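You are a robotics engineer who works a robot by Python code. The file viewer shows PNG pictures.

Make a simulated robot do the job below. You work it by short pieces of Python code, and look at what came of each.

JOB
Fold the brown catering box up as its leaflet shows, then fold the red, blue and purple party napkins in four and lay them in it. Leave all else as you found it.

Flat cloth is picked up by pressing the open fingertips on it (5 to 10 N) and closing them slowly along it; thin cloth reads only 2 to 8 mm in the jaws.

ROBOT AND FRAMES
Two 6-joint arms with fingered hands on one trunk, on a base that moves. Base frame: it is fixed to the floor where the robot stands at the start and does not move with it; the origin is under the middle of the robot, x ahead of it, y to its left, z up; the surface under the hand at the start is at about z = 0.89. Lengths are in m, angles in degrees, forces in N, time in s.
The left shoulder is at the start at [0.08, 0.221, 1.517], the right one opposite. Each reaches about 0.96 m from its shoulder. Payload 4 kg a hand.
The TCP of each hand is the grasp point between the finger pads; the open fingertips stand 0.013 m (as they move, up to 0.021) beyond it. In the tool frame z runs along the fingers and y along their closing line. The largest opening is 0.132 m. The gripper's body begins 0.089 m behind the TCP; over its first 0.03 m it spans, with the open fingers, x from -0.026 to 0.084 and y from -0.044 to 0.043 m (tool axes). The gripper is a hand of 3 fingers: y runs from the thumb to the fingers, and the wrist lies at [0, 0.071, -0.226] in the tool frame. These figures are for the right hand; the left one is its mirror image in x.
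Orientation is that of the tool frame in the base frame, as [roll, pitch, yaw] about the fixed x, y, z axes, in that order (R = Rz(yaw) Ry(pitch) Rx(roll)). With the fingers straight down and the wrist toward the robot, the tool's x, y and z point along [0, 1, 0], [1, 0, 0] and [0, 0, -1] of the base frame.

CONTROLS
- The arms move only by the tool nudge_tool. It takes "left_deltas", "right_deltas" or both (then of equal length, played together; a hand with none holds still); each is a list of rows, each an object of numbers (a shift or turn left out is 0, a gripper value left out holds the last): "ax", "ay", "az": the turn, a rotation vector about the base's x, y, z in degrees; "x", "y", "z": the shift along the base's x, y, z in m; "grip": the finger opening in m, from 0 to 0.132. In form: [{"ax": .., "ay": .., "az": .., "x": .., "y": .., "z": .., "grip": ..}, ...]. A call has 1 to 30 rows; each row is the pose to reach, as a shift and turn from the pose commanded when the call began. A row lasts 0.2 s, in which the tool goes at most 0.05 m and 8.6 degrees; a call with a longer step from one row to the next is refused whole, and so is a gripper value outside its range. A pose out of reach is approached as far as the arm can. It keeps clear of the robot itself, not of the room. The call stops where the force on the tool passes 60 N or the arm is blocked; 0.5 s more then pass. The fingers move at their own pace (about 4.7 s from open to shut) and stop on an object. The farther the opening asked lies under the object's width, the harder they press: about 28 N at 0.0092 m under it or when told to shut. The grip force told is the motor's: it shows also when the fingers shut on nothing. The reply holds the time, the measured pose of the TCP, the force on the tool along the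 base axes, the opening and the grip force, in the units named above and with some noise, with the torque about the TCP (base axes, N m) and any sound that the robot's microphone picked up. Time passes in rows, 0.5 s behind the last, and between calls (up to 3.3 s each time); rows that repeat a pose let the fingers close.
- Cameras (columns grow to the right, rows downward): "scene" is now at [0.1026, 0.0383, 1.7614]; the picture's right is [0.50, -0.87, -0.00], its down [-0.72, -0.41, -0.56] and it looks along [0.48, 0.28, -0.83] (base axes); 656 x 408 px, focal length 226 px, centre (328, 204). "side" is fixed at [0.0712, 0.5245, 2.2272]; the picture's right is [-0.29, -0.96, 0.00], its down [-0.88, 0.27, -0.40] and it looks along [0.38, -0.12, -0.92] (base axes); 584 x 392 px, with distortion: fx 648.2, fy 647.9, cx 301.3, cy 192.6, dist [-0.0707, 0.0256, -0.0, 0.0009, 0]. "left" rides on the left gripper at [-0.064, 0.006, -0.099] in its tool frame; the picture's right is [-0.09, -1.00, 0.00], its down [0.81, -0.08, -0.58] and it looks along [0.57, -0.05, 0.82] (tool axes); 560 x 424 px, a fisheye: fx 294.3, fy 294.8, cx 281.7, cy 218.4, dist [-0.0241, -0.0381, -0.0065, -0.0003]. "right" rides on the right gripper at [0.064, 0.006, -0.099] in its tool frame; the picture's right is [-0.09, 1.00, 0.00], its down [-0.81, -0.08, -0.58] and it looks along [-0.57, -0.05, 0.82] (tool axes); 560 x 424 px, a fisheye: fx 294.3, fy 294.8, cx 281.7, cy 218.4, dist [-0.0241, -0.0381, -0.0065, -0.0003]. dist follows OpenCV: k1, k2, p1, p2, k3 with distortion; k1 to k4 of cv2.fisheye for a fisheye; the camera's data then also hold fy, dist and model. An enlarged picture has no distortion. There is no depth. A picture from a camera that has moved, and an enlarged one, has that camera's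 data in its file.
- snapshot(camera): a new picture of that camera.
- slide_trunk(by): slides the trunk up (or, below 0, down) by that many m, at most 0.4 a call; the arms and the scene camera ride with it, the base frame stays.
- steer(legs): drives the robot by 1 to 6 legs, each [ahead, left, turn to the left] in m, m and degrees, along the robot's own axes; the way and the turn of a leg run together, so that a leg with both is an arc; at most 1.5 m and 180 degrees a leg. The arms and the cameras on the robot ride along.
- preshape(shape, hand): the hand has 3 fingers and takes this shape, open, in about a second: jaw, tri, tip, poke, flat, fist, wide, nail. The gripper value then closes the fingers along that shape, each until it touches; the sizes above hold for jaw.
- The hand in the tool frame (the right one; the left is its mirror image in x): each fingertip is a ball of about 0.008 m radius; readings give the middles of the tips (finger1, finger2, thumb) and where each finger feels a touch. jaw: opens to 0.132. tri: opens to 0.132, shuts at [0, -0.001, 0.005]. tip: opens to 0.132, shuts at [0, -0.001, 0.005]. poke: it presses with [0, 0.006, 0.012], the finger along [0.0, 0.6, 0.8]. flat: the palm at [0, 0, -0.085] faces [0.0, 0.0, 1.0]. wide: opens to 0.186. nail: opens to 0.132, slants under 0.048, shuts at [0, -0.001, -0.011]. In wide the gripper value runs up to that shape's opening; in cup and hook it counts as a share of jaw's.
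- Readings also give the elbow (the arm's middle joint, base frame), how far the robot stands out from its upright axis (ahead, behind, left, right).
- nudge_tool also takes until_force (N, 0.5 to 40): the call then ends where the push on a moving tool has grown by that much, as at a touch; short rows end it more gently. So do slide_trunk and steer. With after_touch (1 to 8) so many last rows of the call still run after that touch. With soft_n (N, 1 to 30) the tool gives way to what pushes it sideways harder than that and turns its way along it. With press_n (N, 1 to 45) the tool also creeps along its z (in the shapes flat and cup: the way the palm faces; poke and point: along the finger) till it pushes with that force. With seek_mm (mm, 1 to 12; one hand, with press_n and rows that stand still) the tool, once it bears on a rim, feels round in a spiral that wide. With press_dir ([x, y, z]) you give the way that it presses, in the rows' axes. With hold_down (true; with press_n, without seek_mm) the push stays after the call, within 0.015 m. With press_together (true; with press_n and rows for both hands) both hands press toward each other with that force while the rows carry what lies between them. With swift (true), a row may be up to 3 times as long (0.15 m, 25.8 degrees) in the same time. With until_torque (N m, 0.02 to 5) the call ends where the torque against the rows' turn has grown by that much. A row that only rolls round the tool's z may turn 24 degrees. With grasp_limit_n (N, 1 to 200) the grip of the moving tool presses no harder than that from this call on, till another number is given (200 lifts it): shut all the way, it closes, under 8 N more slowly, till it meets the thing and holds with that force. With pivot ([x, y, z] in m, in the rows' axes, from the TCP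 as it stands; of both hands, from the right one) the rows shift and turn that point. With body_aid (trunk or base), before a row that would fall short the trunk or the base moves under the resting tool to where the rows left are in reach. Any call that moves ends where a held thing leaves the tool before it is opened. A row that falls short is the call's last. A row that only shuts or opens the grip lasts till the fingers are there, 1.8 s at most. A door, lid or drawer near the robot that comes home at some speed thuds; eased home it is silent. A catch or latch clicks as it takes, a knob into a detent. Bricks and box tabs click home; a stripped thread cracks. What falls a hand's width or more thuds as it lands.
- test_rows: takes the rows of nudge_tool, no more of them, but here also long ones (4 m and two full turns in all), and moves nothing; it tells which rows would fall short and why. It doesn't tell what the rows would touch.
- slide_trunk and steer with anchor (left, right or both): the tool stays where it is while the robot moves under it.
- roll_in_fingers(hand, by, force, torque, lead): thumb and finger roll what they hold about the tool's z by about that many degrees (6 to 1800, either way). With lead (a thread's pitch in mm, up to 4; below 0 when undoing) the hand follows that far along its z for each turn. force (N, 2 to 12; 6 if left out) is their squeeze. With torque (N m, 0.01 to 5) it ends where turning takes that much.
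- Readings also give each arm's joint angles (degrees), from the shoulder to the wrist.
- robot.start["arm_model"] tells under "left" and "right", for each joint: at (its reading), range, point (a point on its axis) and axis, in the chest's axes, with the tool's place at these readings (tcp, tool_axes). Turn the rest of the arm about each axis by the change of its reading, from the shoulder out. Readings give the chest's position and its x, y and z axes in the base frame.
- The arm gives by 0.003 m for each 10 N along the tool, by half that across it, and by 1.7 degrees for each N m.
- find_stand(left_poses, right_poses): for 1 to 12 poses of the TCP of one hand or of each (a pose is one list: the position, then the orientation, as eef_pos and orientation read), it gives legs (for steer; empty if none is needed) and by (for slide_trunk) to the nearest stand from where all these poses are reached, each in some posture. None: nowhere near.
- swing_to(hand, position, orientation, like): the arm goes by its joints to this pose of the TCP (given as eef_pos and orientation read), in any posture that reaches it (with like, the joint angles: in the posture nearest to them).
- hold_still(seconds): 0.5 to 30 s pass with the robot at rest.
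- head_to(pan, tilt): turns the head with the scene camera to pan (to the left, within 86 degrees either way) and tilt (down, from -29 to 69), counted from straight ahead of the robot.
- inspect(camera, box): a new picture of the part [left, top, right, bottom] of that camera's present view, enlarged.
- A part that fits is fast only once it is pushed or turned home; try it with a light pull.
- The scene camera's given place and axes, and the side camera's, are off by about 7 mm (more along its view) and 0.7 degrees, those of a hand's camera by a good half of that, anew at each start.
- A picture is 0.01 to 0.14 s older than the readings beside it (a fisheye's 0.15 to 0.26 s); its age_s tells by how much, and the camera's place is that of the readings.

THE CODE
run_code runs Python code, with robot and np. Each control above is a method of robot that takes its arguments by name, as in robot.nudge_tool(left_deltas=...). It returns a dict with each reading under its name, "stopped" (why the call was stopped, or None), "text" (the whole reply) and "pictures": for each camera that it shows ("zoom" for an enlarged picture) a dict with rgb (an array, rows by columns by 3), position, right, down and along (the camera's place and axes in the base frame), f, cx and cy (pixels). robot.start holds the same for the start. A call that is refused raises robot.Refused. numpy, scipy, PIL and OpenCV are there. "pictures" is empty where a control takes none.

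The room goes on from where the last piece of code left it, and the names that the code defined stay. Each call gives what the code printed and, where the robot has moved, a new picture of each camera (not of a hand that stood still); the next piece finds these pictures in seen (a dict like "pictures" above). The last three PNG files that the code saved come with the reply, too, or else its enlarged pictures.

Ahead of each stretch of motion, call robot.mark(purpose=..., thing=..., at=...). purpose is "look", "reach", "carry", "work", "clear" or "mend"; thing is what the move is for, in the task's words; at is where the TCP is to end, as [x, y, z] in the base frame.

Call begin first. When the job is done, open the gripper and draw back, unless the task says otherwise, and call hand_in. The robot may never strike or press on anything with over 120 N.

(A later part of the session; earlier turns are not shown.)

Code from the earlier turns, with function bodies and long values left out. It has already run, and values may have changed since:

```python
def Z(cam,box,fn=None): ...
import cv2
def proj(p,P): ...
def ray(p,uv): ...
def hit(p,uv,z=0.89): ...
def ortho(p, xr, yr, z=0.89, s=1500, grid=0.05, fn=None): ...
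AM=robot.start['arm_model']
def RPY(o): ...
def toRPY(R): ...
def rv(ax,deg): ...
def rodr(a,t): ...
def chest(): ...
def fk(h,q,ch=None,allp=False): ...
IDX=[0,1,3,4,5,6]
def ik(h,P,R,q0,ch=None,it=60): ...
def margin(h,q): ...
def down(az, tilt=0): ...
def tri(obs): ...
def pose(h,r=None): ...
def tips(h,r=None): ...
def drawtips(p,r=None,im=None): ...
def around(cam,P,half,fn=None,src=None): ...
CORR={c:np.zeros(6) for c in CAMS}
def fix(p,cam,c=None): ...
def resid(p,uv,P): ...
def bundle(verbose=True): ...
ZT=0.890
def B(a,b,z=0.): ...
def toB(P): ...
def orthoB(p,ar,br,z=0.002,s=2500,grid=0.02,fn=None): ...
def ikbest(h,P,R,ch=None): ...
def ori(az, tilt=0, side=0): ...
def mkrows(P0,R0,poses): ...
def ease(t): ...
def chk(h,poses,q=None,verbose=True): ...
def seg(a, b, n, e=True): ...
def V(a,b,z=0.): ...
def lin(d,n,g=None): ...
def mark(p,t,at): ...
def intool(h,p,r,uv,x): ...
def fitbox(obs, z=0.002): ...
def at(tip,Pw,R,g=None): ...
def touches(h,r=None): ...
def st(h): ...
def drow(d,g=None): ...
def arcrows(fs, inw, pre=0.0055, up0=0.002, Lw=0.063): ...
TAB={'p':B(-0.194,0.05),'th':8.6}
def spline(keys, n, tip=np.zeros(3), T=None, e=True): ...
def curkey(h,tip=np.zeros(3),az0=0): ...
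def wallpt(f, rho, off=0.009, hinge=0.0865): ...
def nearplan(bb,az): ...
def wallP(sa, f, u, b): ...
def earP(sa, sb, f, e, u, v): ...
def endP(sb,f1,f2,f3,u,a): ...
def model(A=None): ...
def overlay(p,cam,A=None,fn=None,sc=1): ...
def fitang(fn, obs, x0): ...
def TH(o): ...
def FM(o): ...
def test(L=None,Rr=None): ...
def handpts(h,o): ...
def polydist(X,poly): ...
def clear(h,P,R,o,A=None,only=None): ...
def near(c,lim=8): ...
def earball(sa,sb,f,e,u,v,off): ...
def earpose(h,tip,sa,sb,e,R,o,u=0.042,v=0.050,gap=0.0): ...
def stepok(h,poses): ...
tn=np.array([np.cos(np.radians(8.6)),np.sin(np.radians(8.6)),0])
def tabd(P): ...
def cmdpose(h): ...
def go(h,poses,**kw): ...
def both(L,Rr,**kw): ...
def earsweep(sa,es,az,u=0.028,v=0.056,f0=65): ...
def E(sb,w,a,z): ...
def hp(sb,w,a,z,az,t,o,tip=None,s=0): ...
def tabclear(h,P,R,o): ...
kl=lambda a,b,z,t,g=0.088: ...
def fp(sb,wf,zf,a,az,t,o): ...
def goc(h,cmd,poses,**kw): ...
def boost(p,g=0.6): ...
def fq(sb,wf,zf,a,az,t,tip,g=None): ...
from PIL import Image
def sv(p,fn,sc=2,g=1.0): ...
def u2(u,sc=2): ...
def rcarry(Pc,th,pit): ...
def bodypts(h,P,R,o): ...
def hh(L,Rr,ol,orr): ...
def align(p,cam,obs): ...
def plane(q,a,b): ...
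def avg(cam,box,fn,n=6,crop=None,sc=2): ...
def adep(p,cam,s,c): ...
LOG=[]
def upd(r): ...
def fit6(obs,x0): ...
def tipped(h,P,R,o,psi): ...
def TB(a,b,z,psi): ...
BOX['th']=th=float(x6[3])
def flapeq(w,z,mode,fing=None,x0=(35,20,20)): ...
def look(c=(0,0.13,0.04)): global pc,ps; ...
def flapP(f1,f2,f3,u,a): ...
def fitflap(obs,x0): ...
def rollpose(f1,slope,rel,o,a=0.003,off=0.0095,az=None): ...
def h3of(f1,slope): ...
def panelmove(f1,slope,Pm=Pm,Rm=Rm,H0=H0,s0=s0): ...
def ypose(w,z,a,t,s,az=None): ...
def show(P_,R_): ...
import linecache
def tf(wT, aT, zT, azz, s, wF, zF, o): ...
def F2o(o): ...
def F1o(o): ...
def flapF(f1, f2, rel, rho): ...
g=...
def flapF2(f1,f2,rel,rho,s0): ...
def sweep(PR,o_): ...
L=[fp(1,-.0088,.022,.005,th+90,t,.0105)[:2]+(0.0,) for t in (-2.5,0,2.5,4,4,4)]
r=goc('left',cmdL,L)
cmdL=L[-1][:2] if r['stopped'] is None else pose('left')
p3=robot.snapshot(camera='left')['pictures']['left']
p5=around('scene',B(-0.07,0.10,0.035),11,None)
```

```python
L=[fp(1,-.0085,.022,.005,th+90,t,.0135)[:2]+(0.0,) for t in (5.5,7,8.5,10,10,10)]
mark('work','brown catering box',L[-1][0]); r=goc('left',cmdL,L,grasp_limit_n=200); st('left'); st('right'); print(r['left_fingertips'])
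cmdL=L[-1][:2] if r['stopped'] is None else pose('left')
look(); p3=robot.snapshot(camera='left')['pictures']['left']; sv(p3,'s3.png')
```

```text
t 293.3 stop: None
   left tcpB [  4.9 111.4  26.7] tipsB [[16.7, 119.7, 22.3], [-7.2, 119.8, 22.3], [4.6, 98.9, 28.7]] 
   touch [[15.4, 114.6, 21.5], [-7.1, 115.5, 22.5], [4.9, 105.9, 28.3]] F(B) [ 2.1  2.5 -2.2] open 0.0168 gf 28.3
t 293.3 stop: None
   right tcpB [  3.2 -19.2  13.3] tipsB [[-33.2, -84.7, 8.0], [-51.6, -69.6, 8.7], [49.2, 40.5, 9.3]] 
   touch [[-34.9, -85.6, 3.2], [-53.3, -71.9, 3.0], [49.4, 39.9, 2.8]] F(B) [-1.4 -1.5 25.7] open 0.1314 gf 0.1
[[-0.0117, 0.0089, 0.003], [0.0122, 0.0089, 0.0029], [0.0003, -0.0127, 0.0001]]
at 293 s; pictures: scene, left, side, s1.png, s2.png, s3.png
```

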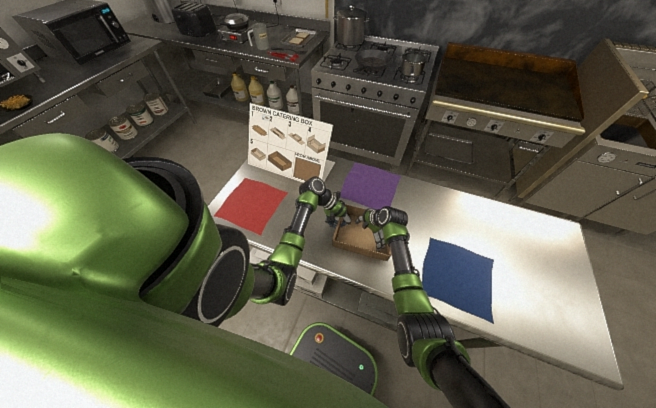

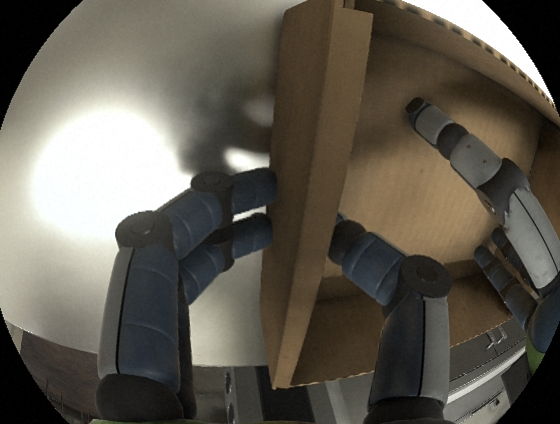

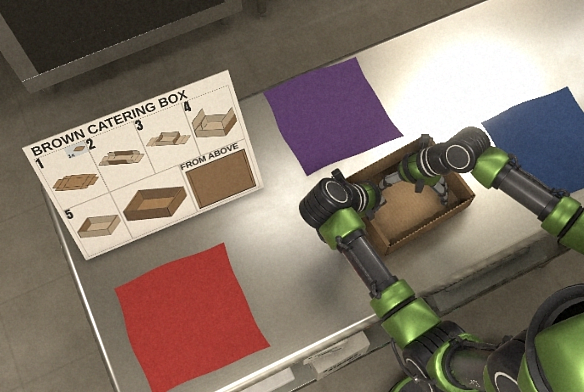

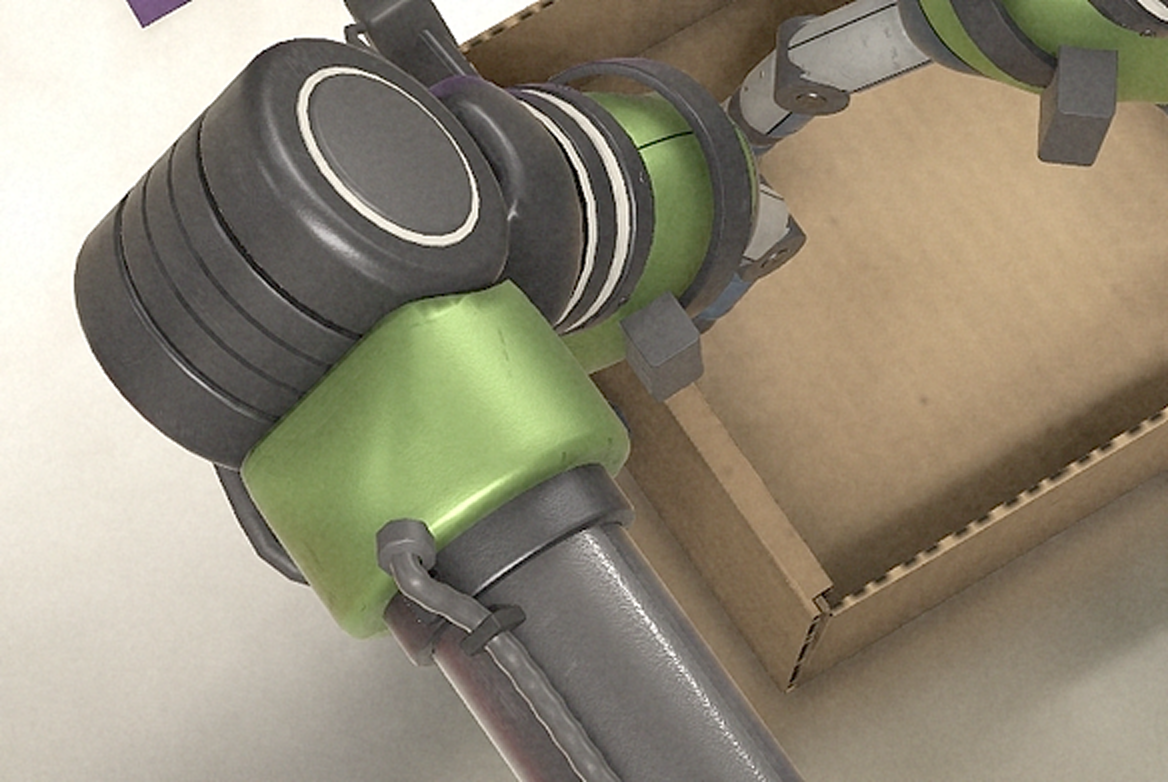

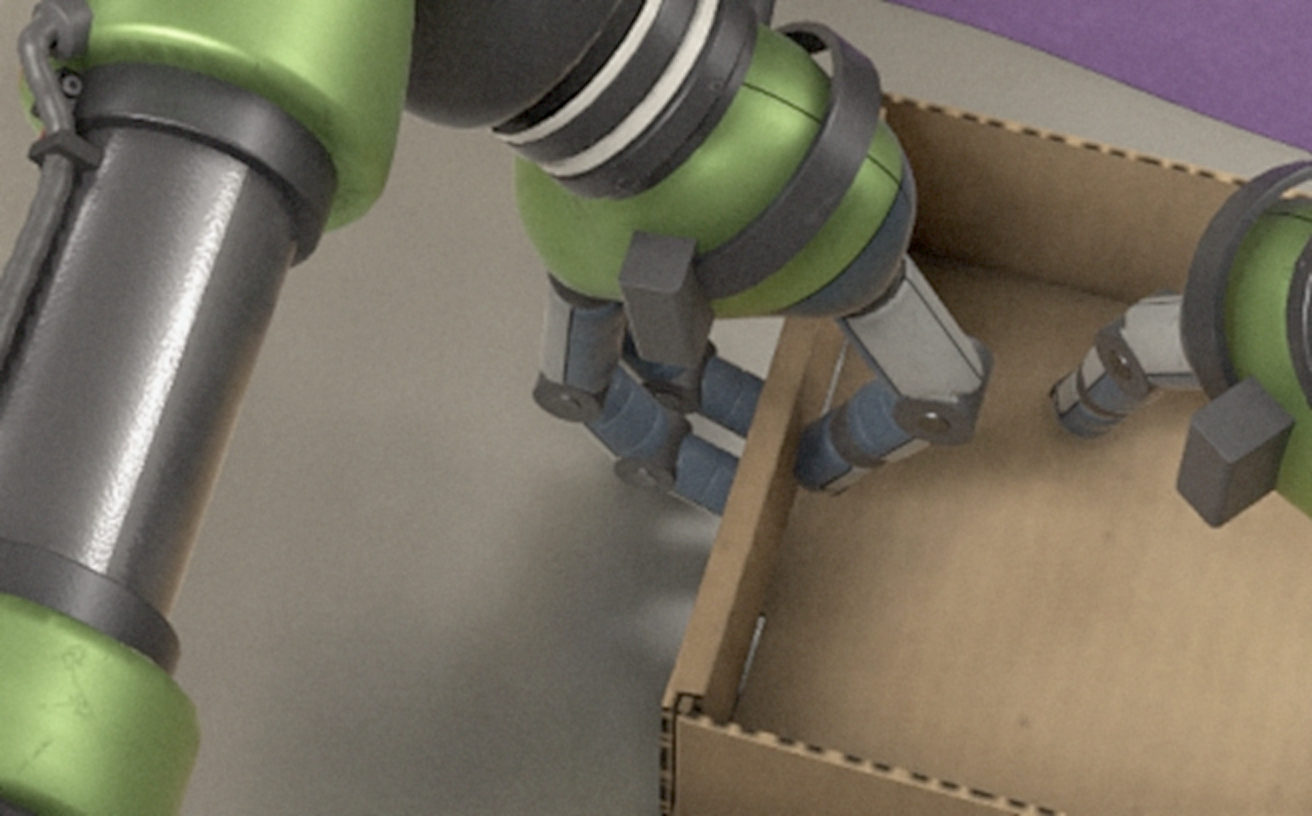

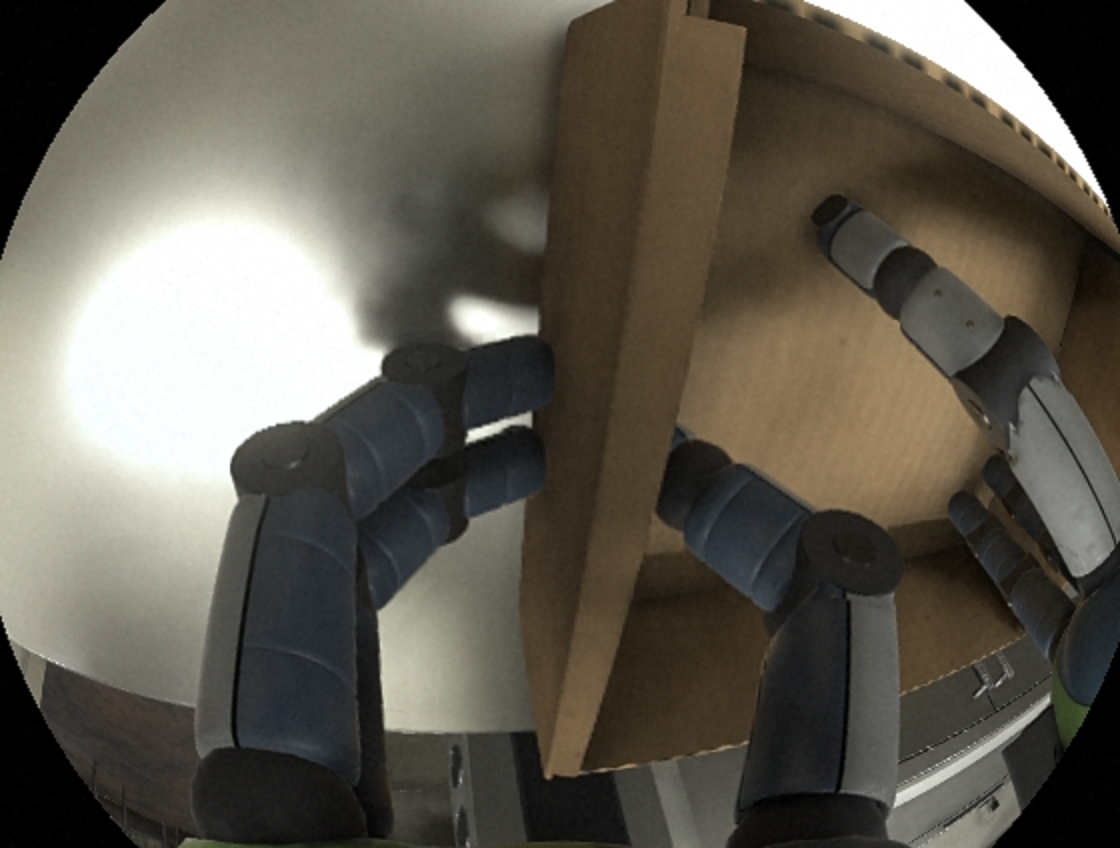

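```python
ctip=np.array([0,-.0004,.0035])
L=[hp(1,w,.005,z,th+90,t,0.0,tip=ctip) for w,z,t in ((.003,.0235,7),(.0032,.0235,3.5),(.0033,.023,0),(.0034,.0225,-3),(.0034,.0225,-5))]
print(g(toB(cmdL[0]+cmdL[1]@ctip)))
mark('work','brown catering box',L[-1][0]); r=goc('left',cmdL,L,grasp_limit_n=14); st('left'); st('right'); print(r['left_fingertips'])
cmdL=L[-1][:2] if r['stopped'] is None else pose('left')
p5=around('scene',B(-0.07,0.10,0.035),11,None); Image.fromarray(cv2.resize(boost(p5,0.7),None,fx=2,fy=2,interpolation=cv2.INTER_CUBIC)).save('s2.png')
p4=avg('left',[235,290,335,400],'s1.png',3)
p6=avg('right',[100,210,260,350],'s3.png',3)
```

```text
[5, 6, 26]
  EXTRA heard click, click
t 294.9 stop: None
   left tcpB [  5.  111.4  27. ] tipsB [[16.6, 120.2, 24.0], [-6.8, 120.1, 23.8], [5.0, 98.2, 25.3]] 
   touch [[16.7, 113.6, 24.3], [-6.7, 115.1, 24.2], [5.0, 106.1, 24.8]] F(B) [0.4 2.2 4.6] open 0.0136 gf 14.6
  SOUND heard click, click
  >> heard: click, click
t 294.9 stop: None
   right tcpB [  2.9 -19.5  13.3] tipsB [[-33.5, -85.5, 8.4], [-52.0, -69.8, 8.9], [49.0, 40.1, 9.2]] 
   touch [[-34.5, -85.9, 2.9], [-54.4, -73.2, 3.1], [49.4, 38.8, 2.9]] F(B) [-1.6 -1.9 25.3] open 0.1319 gf 0.1
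  SOUND heard click, click
  >> heard: click, click
[[-0.0115, 0.0086, 0.0038], [0.0119, 0.0084, 0.0039], [0.0, -0.0133, 0.0006]]
at 295 s; pictures: scene, left, side, s2.png, s1.png, s3.png
```

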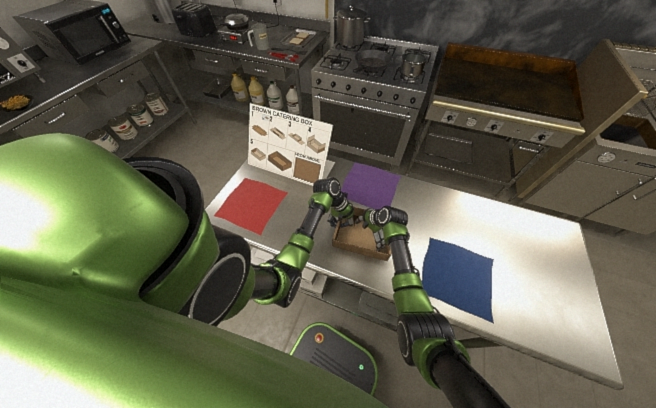

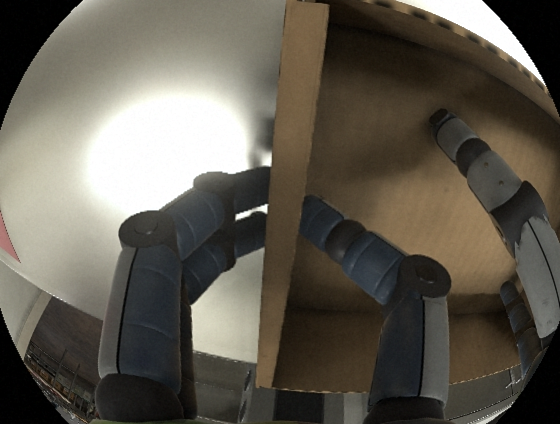

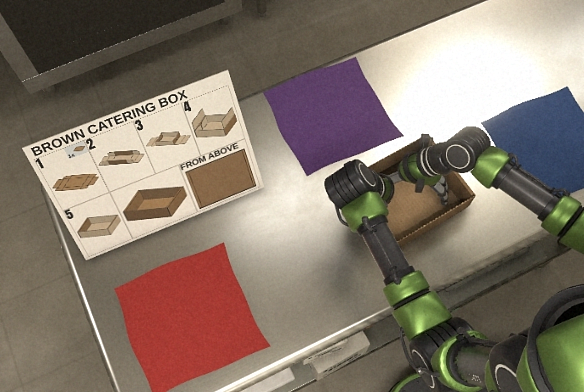

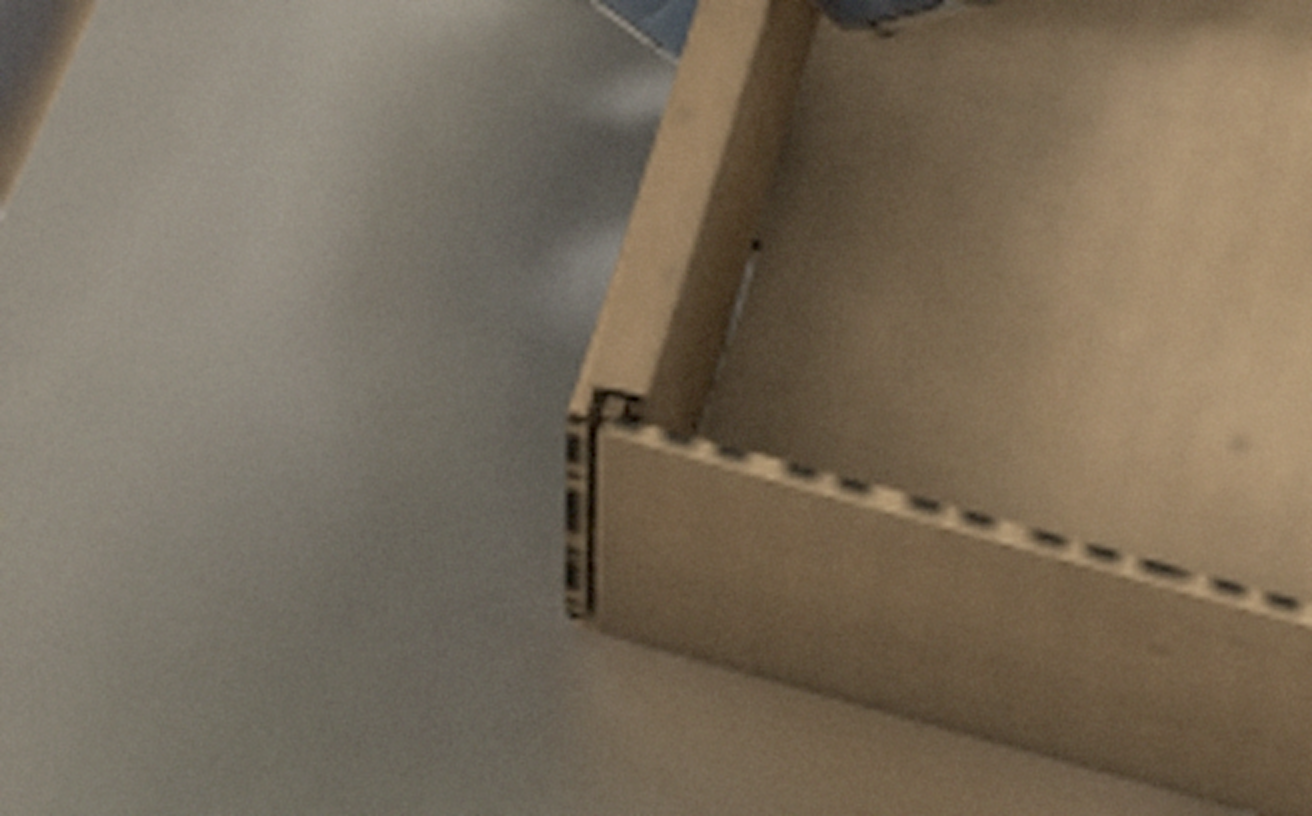

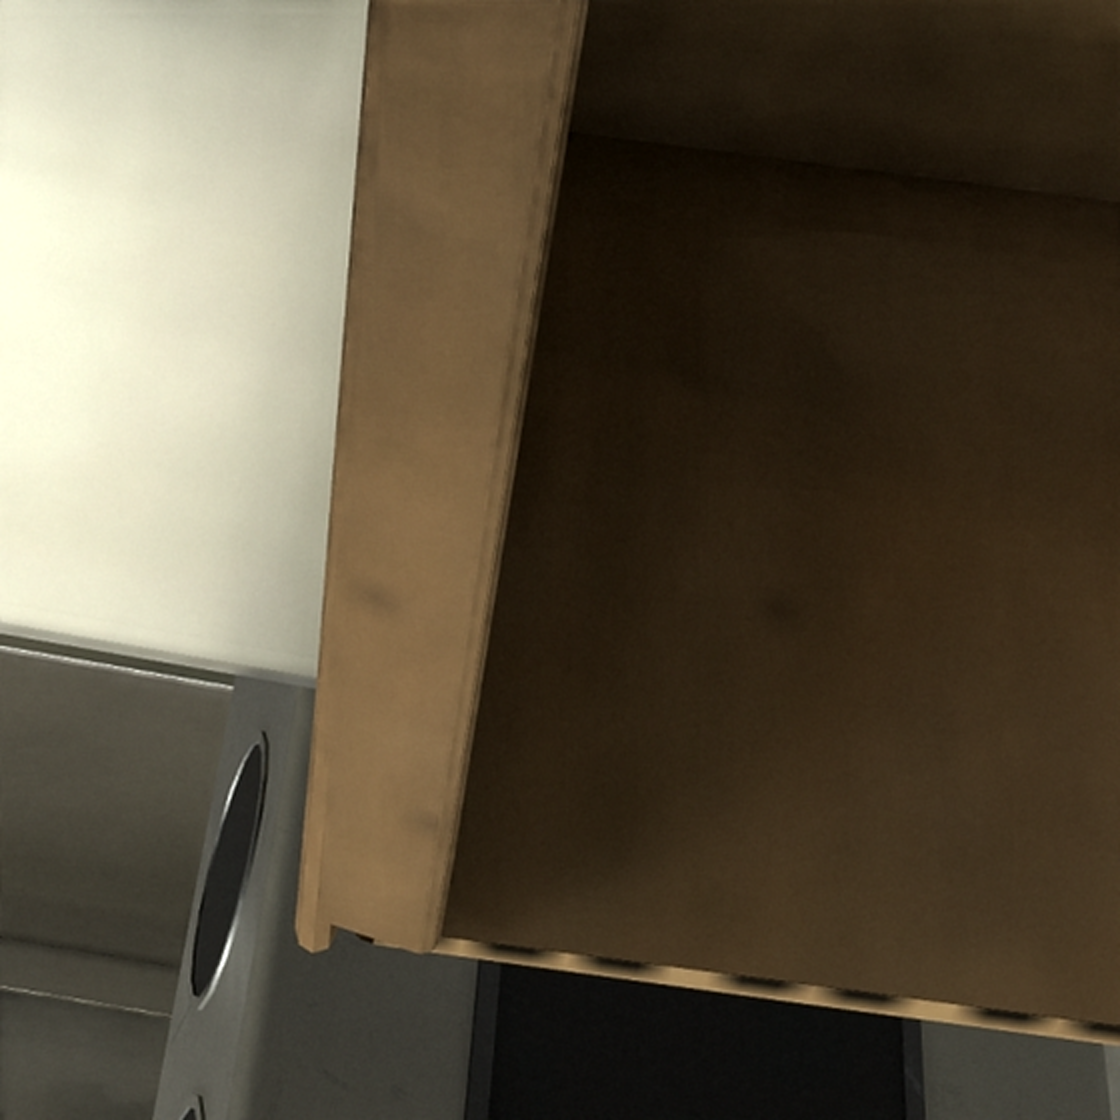

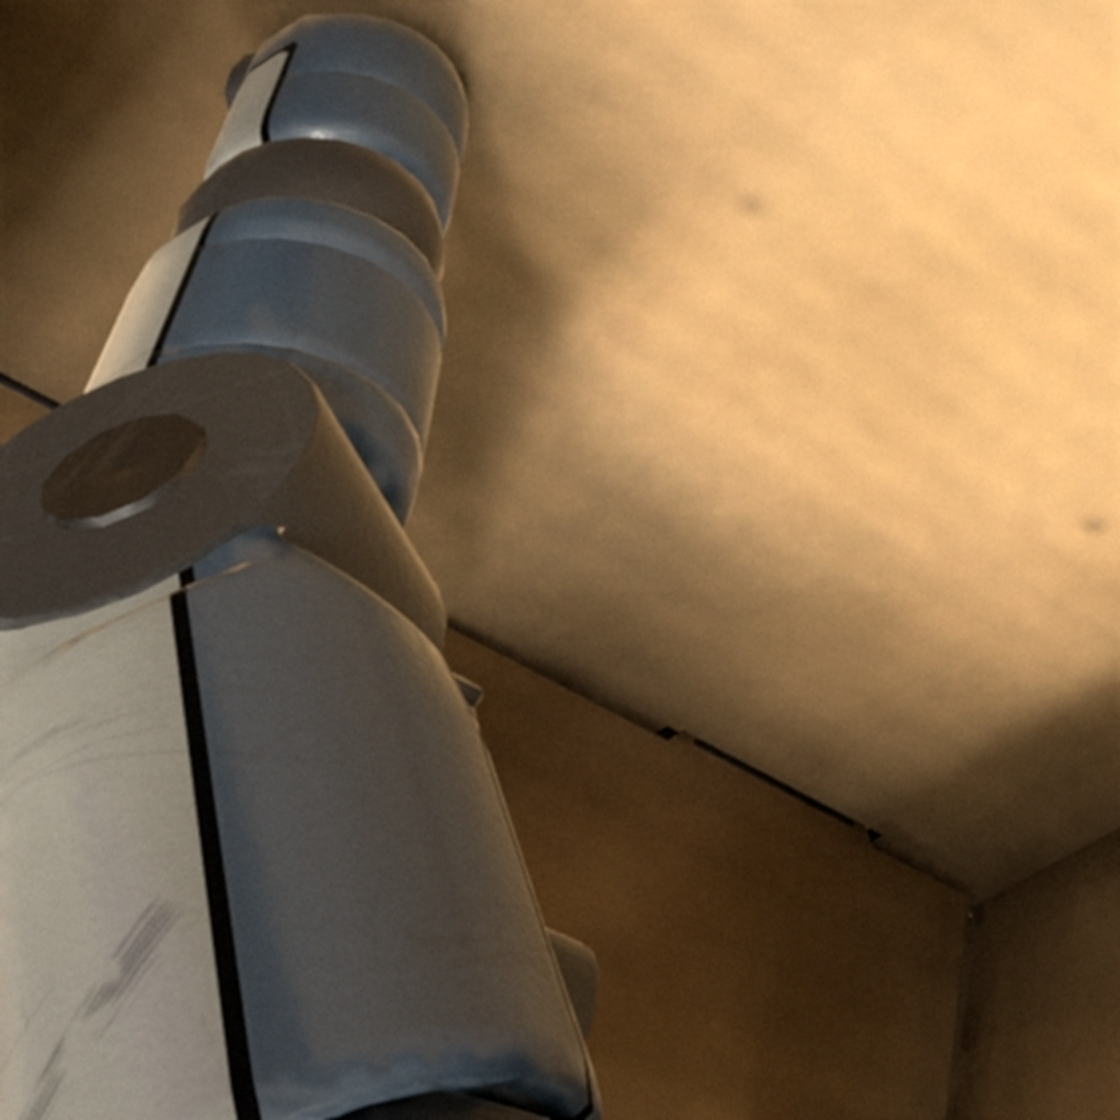

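```python
pr=avg('side',[90,230,300,392],'s1.png',4)
pp=avg('side',[240,40,430,185],'s2.png',4)
pb=avg('scene',[400,225,530,330],'s3.png',4)
```

```text
at 295 s; pictures: s1.png, s2.png, s3.png
```

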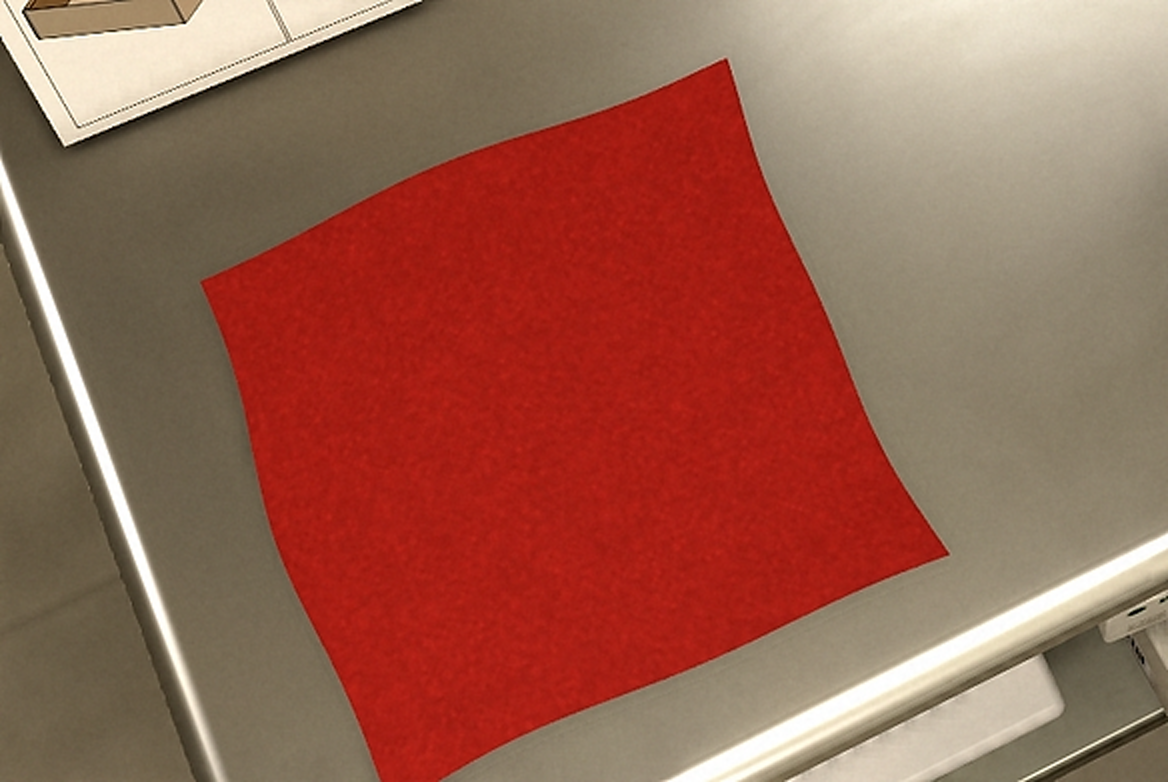

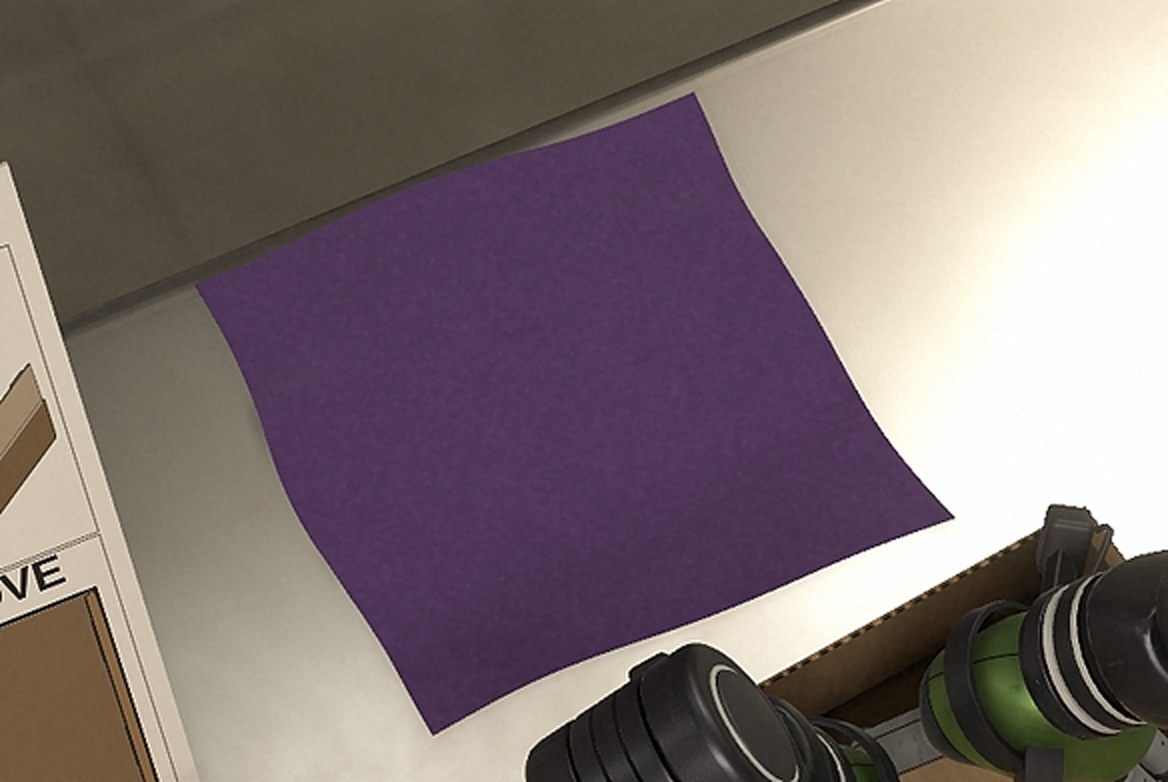

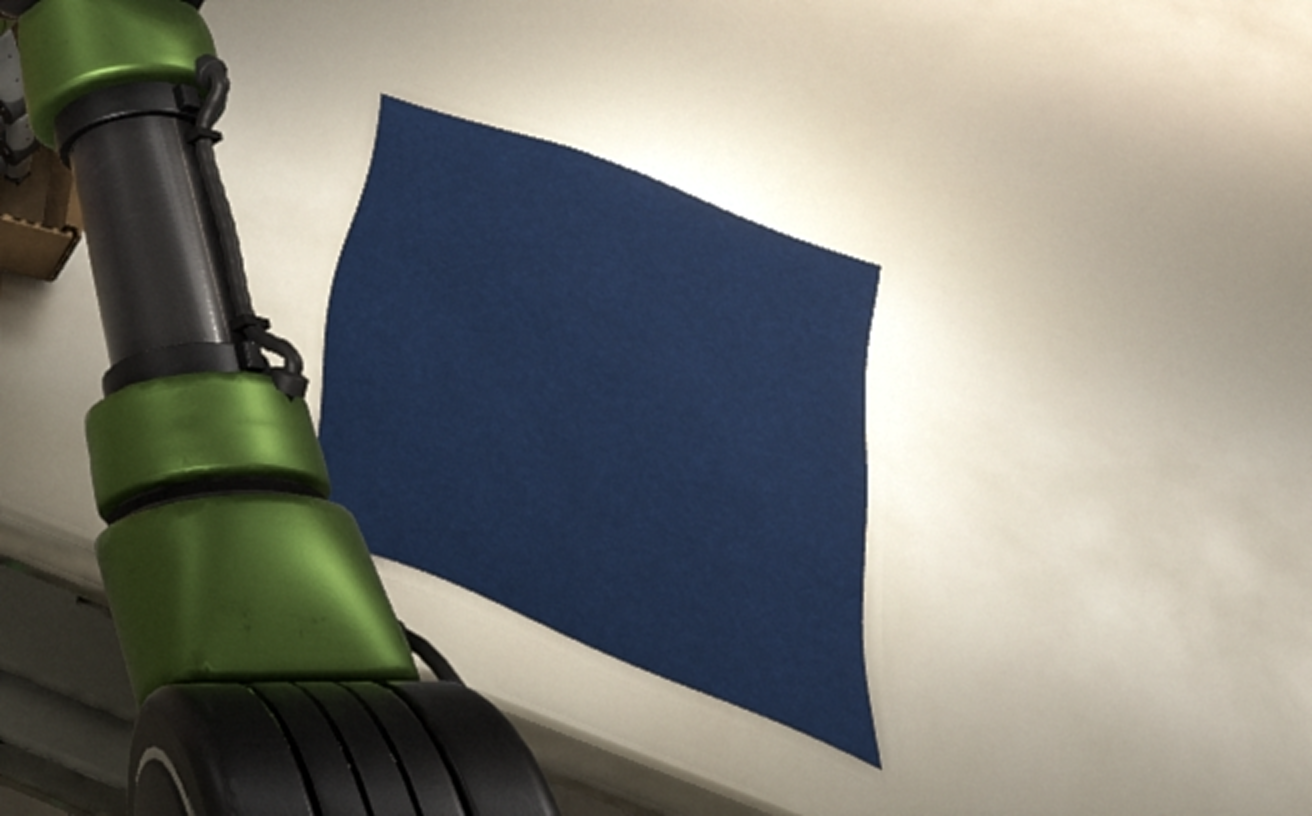

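```python
ZN=ZT+0.002
def H_(p,cam,uv,z=ZN): return hit(fix(p,cam),u2(uv),z)
tv=np.array([-tn[1],tn[0],0]); print(tn,tv)
def toT(P): P=np.asarray(P); return np.stack([tabd(P),P@tv,P[...,2]-ZT],-1)
def T_(d,v,z=0.): return tn*(d+TAB['p']@tn)+tv*v+np.array([0,0,ZT+z])
for nm,p,cam,pts in (('red',pr,'side',[(201,282),(727,58),(949,554)]),('purple',pp,'side',[(197,286),(694,92),(956,517),(434,736)]),('blue',pb,'scene',[(383,94),(882,266),(882,769)])):
    X=np.array([H_(p,cam,uv) for uv in pts]); print(nm,X.round(4).tolist(),toT(X).round(4).tolist(),np.linalg.norm(np.diff(X,axis=0),axis=1).round(4))
prs=around('scene',np.array([.43,.66,ZT]),45,None); Image.fromarray(cv2.resize(boost(prs,0.8),None,fx=2,fy=2,interpolation=cv2.INTER_CUBIC)).save('s1.png')
s=robot.snapshot(camera='scene')['pictures']['scene']; Image.fromarray(cv2.resize(boost(s,0.7),None,fx=2,fy=2,interpolation=cv2.INTER_CUBIC)).save('s2.png')
s2=robot.snapshot(camera='side')['pictures']['side']; Image.fromarray(cv2.resize(boost(s2,0.7),None,fx=2,fy=2,interpolation=cv2.INTER_CUBIC)).save('s3.png')
print(AM['left']['range'],AM['right']['range']); print(toT(B(0,0,0)), CORR)
```

```text
[0.9888 0.1495 0.    ] [-0.1495  0.9888  0.    ]
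red [[0.5338, 0.7937, 0.892], [0.567, 0.5437, 0.892], [0.3205, 0.5088, 0.892]] [[0.284, 0.705, 0.002], [0.2796, 0.4528, 0.002], [0.0305, 0.4551, 0.002]] [0.2522 0.249 ]
purple [[0.9104, 0.357, 0.892], [0.9443, 0.1082, 0.892], [0.6989, 0.0719, 0.892], [0.6651, 0.3219, 0.892]] [[0.5912, 0.2169, 0.002], [0.5874, -0.0342, 0.002], [0.3394, -0.0334, 0.002], [0.3433, 0.2188, 0.002]] [0.2511 0.248  0.2523]
blue [[0.6793, -0.1173, 0.892], [0.7122, -0.3667, 0.892], [0.4654, -0.4008, 0.892]] [[0.2917, -0.2176, 0.002], [0.287, -0.4691, 0.002], [0.0378, -0.4659, 0.002]] [0.2515 0.2492]
[[-107.0, 107.0], [-66.0, 124.0], [0.0, 0.0], [2.0, 147.0], [-164.0, 164.0], [-115.0, 115.0], [-172.0, 172.0]] [[-107.0, 107.0], [-66.0, 124.0], [0.0, 0.0], [2.0, 147.0], [-164.0, 164.0], [-115.0, 115.0], [-172.0, 172.0]]
[0.1968 0.0465 0.    ] {'side': array([ 0.0005,  0.0008, -0.0031,  0.0012,  0.0032, -0.0004]), 'scene': array([-0.0006,  0.0007, -0.0036,  0.0029, -0.0057, -0.004 ]), 'left': array([-0.0005, -0.0013, -0.0038,  0.0029, -0.0023,  0.0027]), 'right': array([ 0.0037,  0.0011, -0.0113, -0.0001,  0.0025, -0.0036])}
at 295 s; pictures: s1.png, s2.png, s3.png
```

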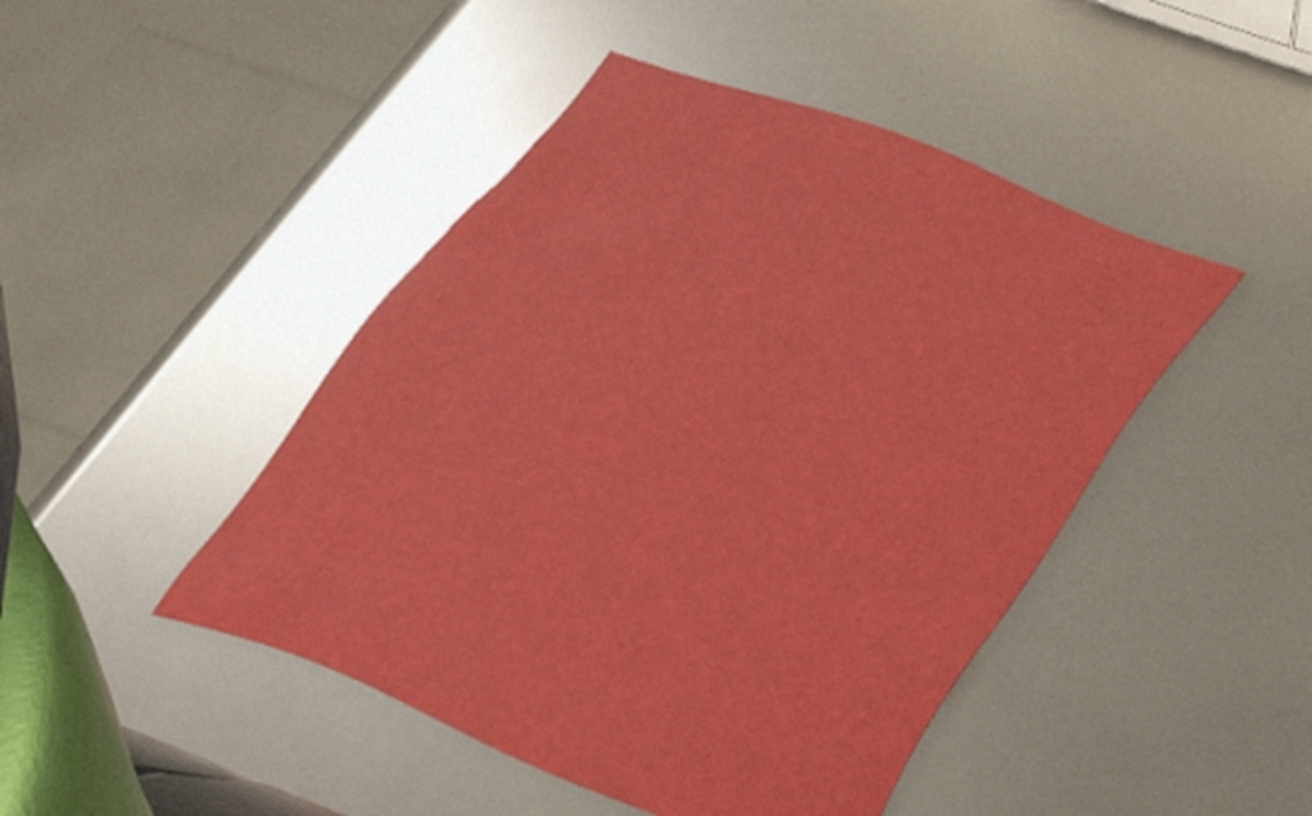

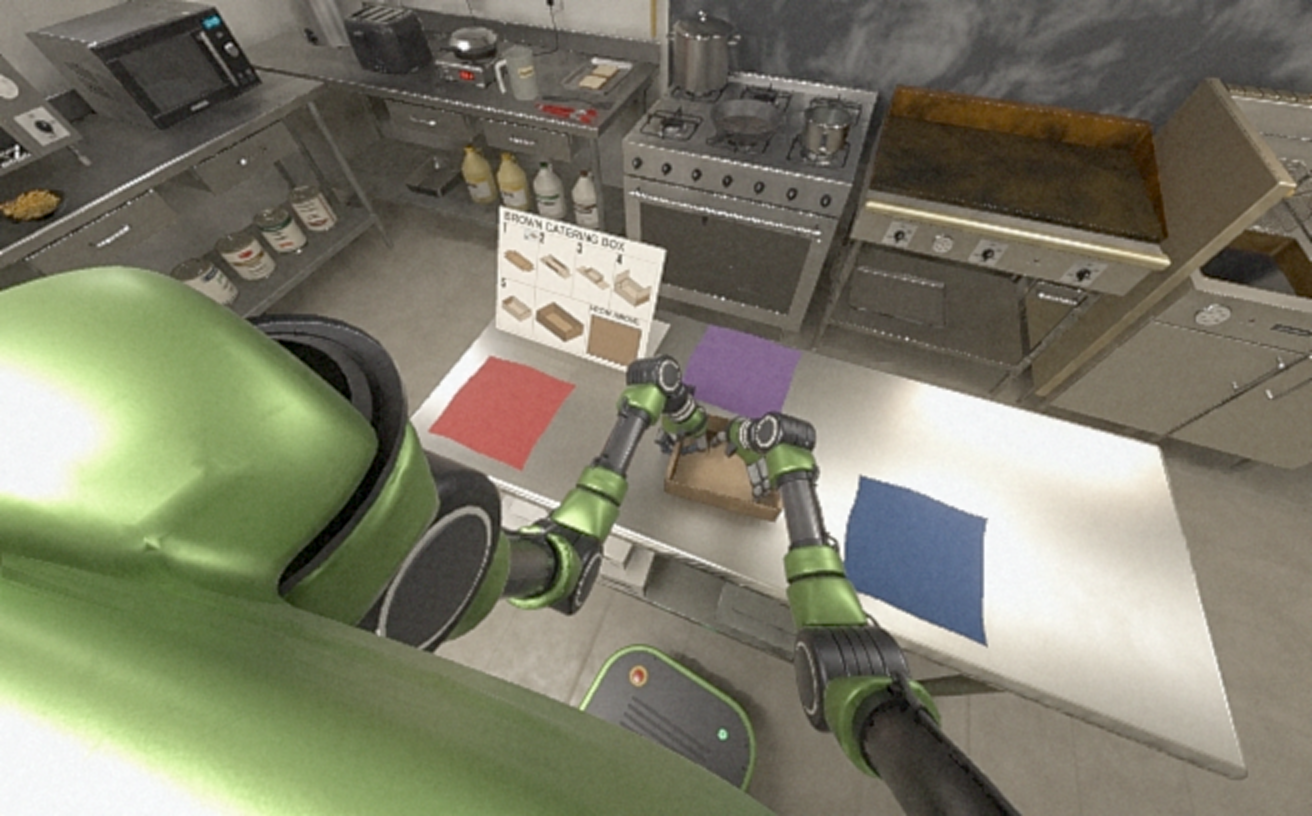

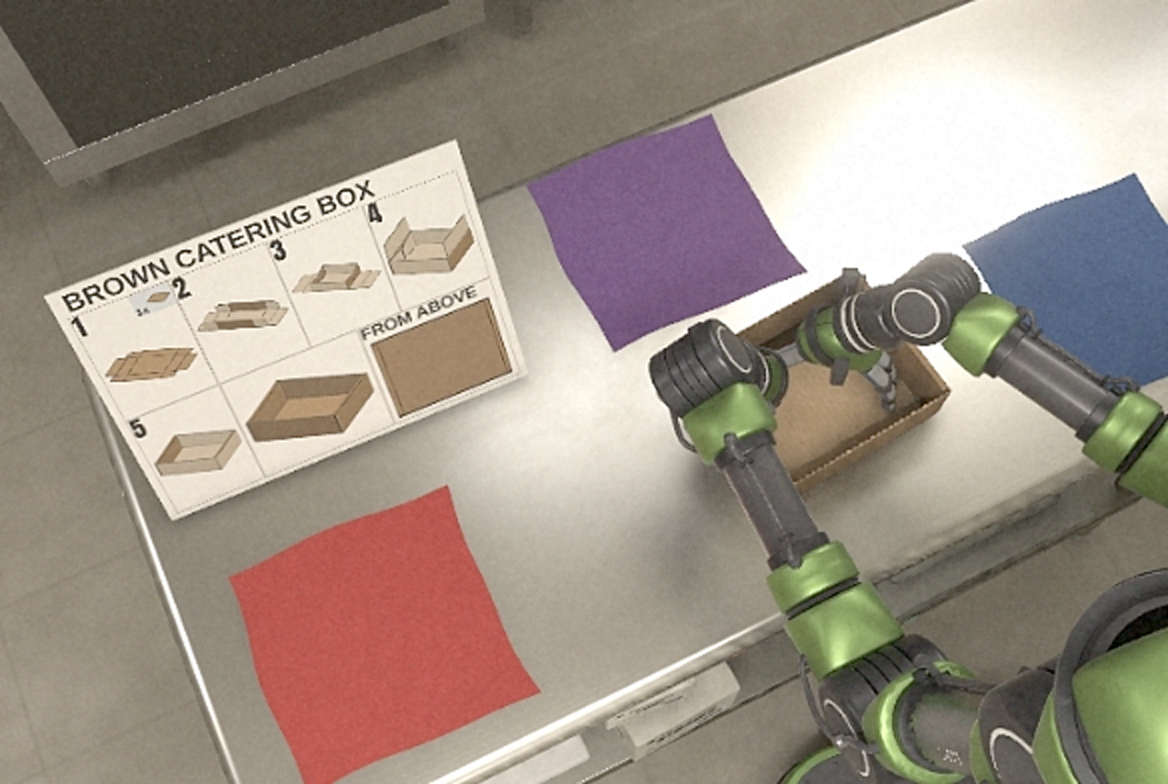

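```python
def CH(d,v,hd,zc=1.5167):
    p=T_(d,v); return (np.array([p[0],p[1],zc]),rv([0,0,1],hd))
TD=np.degrees(np.arctan2(tn[1],tn[0])); print(TD)
def feas(h,P,R,ch):
    q,e=ikbest(h,P,R,ch); return (round(margin(h,q)) if e<1e-3 else None),q
for zc in (1.5167,1.40):
  ch=CH(-.362,0,TD,zc)
  for nm,h,d,v in (('L side','left',.157,.105),('R side','right',.157,-.105),('L near','left',.052,0),('L far','left',.262,0),('R near','right',.052,0),('R far','right',.262,0)):
    s=''
    sg=1 if h=='left' else -1
    for az_ in (0,30,60,90,120,150,165,180,195,210):
        m,q=feas(h,T_(d,v,.012),ori(TD+sg*az_,0,0),ch); s+=' %d:%s'%(az_,m)
    print(zc,nm,s)
```

```text
8.600000000000001
1.5167 L side  0:None 30:None 60:10 90:27 120:45 150:14 165:None 180:13 195:32 210:46
1.5167 R side  0:None 30:None 60:10 90:27 120:45 150:14 165:None 180:13 195:32 210:46
1.5167 L near  0:None 30:2 60:18 90:37 120:30 150:None 165:18 180:37 195:42 210:33
1.5167 L far  0:None 30:None 60:13 90:43 120:46 150:5 165:3 180:25 195:44 210:51
1.5167 R near  0:None 30:2 60:18 90:37 120:29 150:None 165:18 180:37 195:42 210:33
1.5167 R far  0:None 30:None 60:13 90:43 120:46 150:5 165:3 180:25 195:44 210:51
1.4 L side  0:None 30:None 60:None 90:13 120:29 150:9 165:None 180:8 195:24 210:29
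1.4 R side  0:None 30:None 60:None 90:13 120:29 150:9 165:None 180:8 195:24 210:29
1.4 L near  0:None 30:None 60:4 90:21 120:22 150:None 165:12 180:28 195:26 210:18
1.4 L far  0:None 30:None 60:11 90:26 120:35 150:2 165:0 180:18 195:34 210:34
1.4 R near  0:None 30:None 60:4 90:21 120:22 150:None 165:13 180:28 195:26 210:18
1.4 R far  0:None 30:None 60:11 90:26 120:35 150:2 165:0 180:18 195:34 210:34
at 295 s; pictures: none, as the robot has not moved
```

```python
ch0=chest(); print(ch0[0])
chR=CH(-.362,.58,TD)
def ikw(h,P,R,ch=None,q0=None):
    sg=1 if h=='left' else -1
    return ik(h,P,R,[10*sg*0,20,0,80,0,-80,-150] if q0 is None else q0,ch,120)
for zc in (1.5167,1.42,1.33):
  for nm,d,z,t,so in (('pinch',.157,.012,0,.362),('top',.24,.12,0,.362),('laid',.10,.025,35,.362),('Ppinch',.465,.012,0,.32),('Ptop',.50,.12,10,.32),('Plaid',.40,.025,35,.32),('Plaid20',.40,.025,20,.32)):
    ch=CH(-so,0,TD,zc); s=''
    for dz in (180,186):
      q,e=ikw('left',T_(d,.103,z),ori(TD+dz,t,0),ch); s+=' | %s %s'%(q[IDX].round(0),'ok' if e<1e-3 else 'NO %.3f'%e)
    print(zc,nm,s)
  for nm,d,v,so in (('f2 mid',.135,0,.362),('f2 in',.135,-.12,.362),('f2 out',.135,.3,.362),('box',.197,0,.362),('box',.197,.12,.362),('box',.197,-.1,.362),('Pf2',.44,0,.32),('Pf2',.44,.1,.32)):
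    ch=CH(-so,0,TD,zc); q,e=ikw('left',T_(d,v,.012),ori(TD+270,0,0),ch,[0,20,0,80,-30,-80,-60]); print('   ',nm,v,q[IDX].round(0),'ok' if e<1e-3 else 'NO %.3f'%e)
```

```text
[-0.0002  0.0008  1.5168]
1.5167 pinch  | [ -18.    1.   92.  -13.  -56. -159.] ok | [ -19.    2.   92.  -18.  -58. -151.] ok
1.5167 top  | [ -14.   15.   93.  -10.  -69. -165.] ok | [ -15.   15.   92.  -14.  -71. -158.] ok
1.5167 laid  | [-31. -21. 101. -76. -30. -97.] ok | [-34. -19. 100. -77. -40. -94.] ok
1.5167 Ppinch  | [ -10.   58.    2.  -13.  -21. -160.] NO 0.041 | [ -11.   58.    2.  -20.  -22. -149.] NO 0.046
1.5167 Ptop  | [ -10.   51.   29.  -15.  -32. -160.] ok | [ -11.   53.   27.  -25.  -33. -147.] ok
1.5167 Plaid  | [-14.  17.  60. -78. -14. -98.] ok | [-17.  18.  58. -82. -22. -92.] ok
1.5167 Plaid20  | [ -13.   23.   59.  -27.  -25. -148.] ok | [ -15.   24.   58.  -39.  -29. -134.] ok
    f2 mid 0 [ -35.   21.   65.  -34. -109.  -60.] ok
    f2 in -0.12 [ -44.   40.   35.  -28. -103.  -45.] ok
    f2 out 0.3 [  1.   6.  86. -40. -91. -93.] ok
    box 0 [ -31.   33.   48.  -34. -101.  -60.] ok
    box 0.12 [ -20.   22.   65.  -38. -100.  -73.] ok
    box -0.1 [-39.  47.  22. -30. -96. -47.] NO 0.016
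    Pf2 0 [-23.  61.   2. -33. -81. -56.] NO 0.118
    Pf2 0.1 [-16.  60.   2. -36. -76. -61.] NO 0.090
1.42 pinch  | [ -17.    3.  107.  -12.  -71. -163.] ok | [ -18.    3.  106.  -16.  -73. -156.] ok
1.42 top  | [ -14.   20.  103.   -9.  -84. -168.] ok | [ -15.   20.  102.  -13.  -85. -162.] ok
1.42 laid  | [ -31.  -23.  119.  -55.  -37. -123.] ok | [ -34.  -21.  118.  -61.  -46. -116.] ok
1.42 Ppinch  | [ -10.   52.   28.  -10.  -42. -164.] ok | [ -11.   53.   27.  -16.  -42. -155.] ok
1.42 Ptop  | [ -10.   48.   52.  -10.  -51. -167.] ok | [ -11.   49.   51.  -17.  -52. -158.] ok
1.42 Plaid  | [ -14.   14.   81.  -35.  -25. -144.] ok | [ -17.   15.   79.  -48.  -30. -130.] ok
1.42 Plaid20  | [ -13.   21.   78.  -17.  -41. -160.] ok | [ -15.   22.   77.  -26.  -44. -149.] ok
    f2 mid 0 [ -35.   21.   82.  -39. -115.  -71.] NO 0.049
    f2 in -0.12 [ -44.   35.   60.  -32. -115.  -56.] NO 0.041
    f2 out 0.3 [   1.    7.  101.  -41. -103. -103.] ok
    box 0 [ -31.   30.   68.  -38. -115.  -71.] NO 0.007
    box 0.12 [ -20.   21.   82.  -41. -113.  -84.] ok
    box -0.1 [ -39.   42.   47.  -33. -113.  -58.] ok
    Pf2 0 [-23.  67.   2. -34. -87. -59.] NO 0.079
    Pf2 0.1 [-16.  66.   2. -37. -82. -65.] NO 0.049
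1.33 pinch  | [ -17.    8.  117.  -11.  -86. -166.] ok | [ -18.    8.  116.  -15.  -87. -160.] ok
1.33 top  | [ -14.   27.  108.   -9.  -97. -170.] ok | [ -15.   28.  108.  -14.  -98. -165.] ok
1.33 laid  | [ -30.  -21.  133.  -42.  -48. -140.] ok | [ -34.  -19.  132.  -50.  -54. -133.] ok
1.33 Ppinch  | [ -10.   49.   50.   -8.  -60. -168.] ok | [ -11.   49.   49.  -12.  -60. -161.] ok
1.33 Ptop  | [ -10.   51.   61.   -9.  -63. -169.] ok | [ -11.   52.   60.  -15.  -64. -162.] ok
1.33 Plaid  | [ -14.   16.   94.  -23.  -37. -157.] ok | [ -17.   17.   93.  -35.  -41. -146.] ok
1.33 Plaid20  | [ -13.   24.   89.  -14.  -55. -165.] ok | [ -15.   24.   88.  -22.  -56. -157.] ok
    f2 mid 0 [ -35.   25.   93.  -46. -115.  -83.] NO 0.121
    f2 in -0.12 [ -45.   37.   73.  -39. -115.  -67.] NO 0.122
    f2 out 0.3 [   1.   12.  111.  -45. -114. -114.] ok
    box 0 [ -31.   33.   79.  -43. -115.  -81.] NO 0.077
    box 0.12 [ -20.   25.   92.  -46. -115.  -94.] NO 0.051
    box -0.1 [ -39.   43.   62.  -38. -115.  -68.] NO 0.071
    Pf2 0 [-23.  74.   2. -34. -92. -63.] NO 0.051
    Pf2 0.1 [-16.  70.   8. -38. -91. -71.] NO 0.024
at 295 s; pictures: none, as the robot has not moved
```

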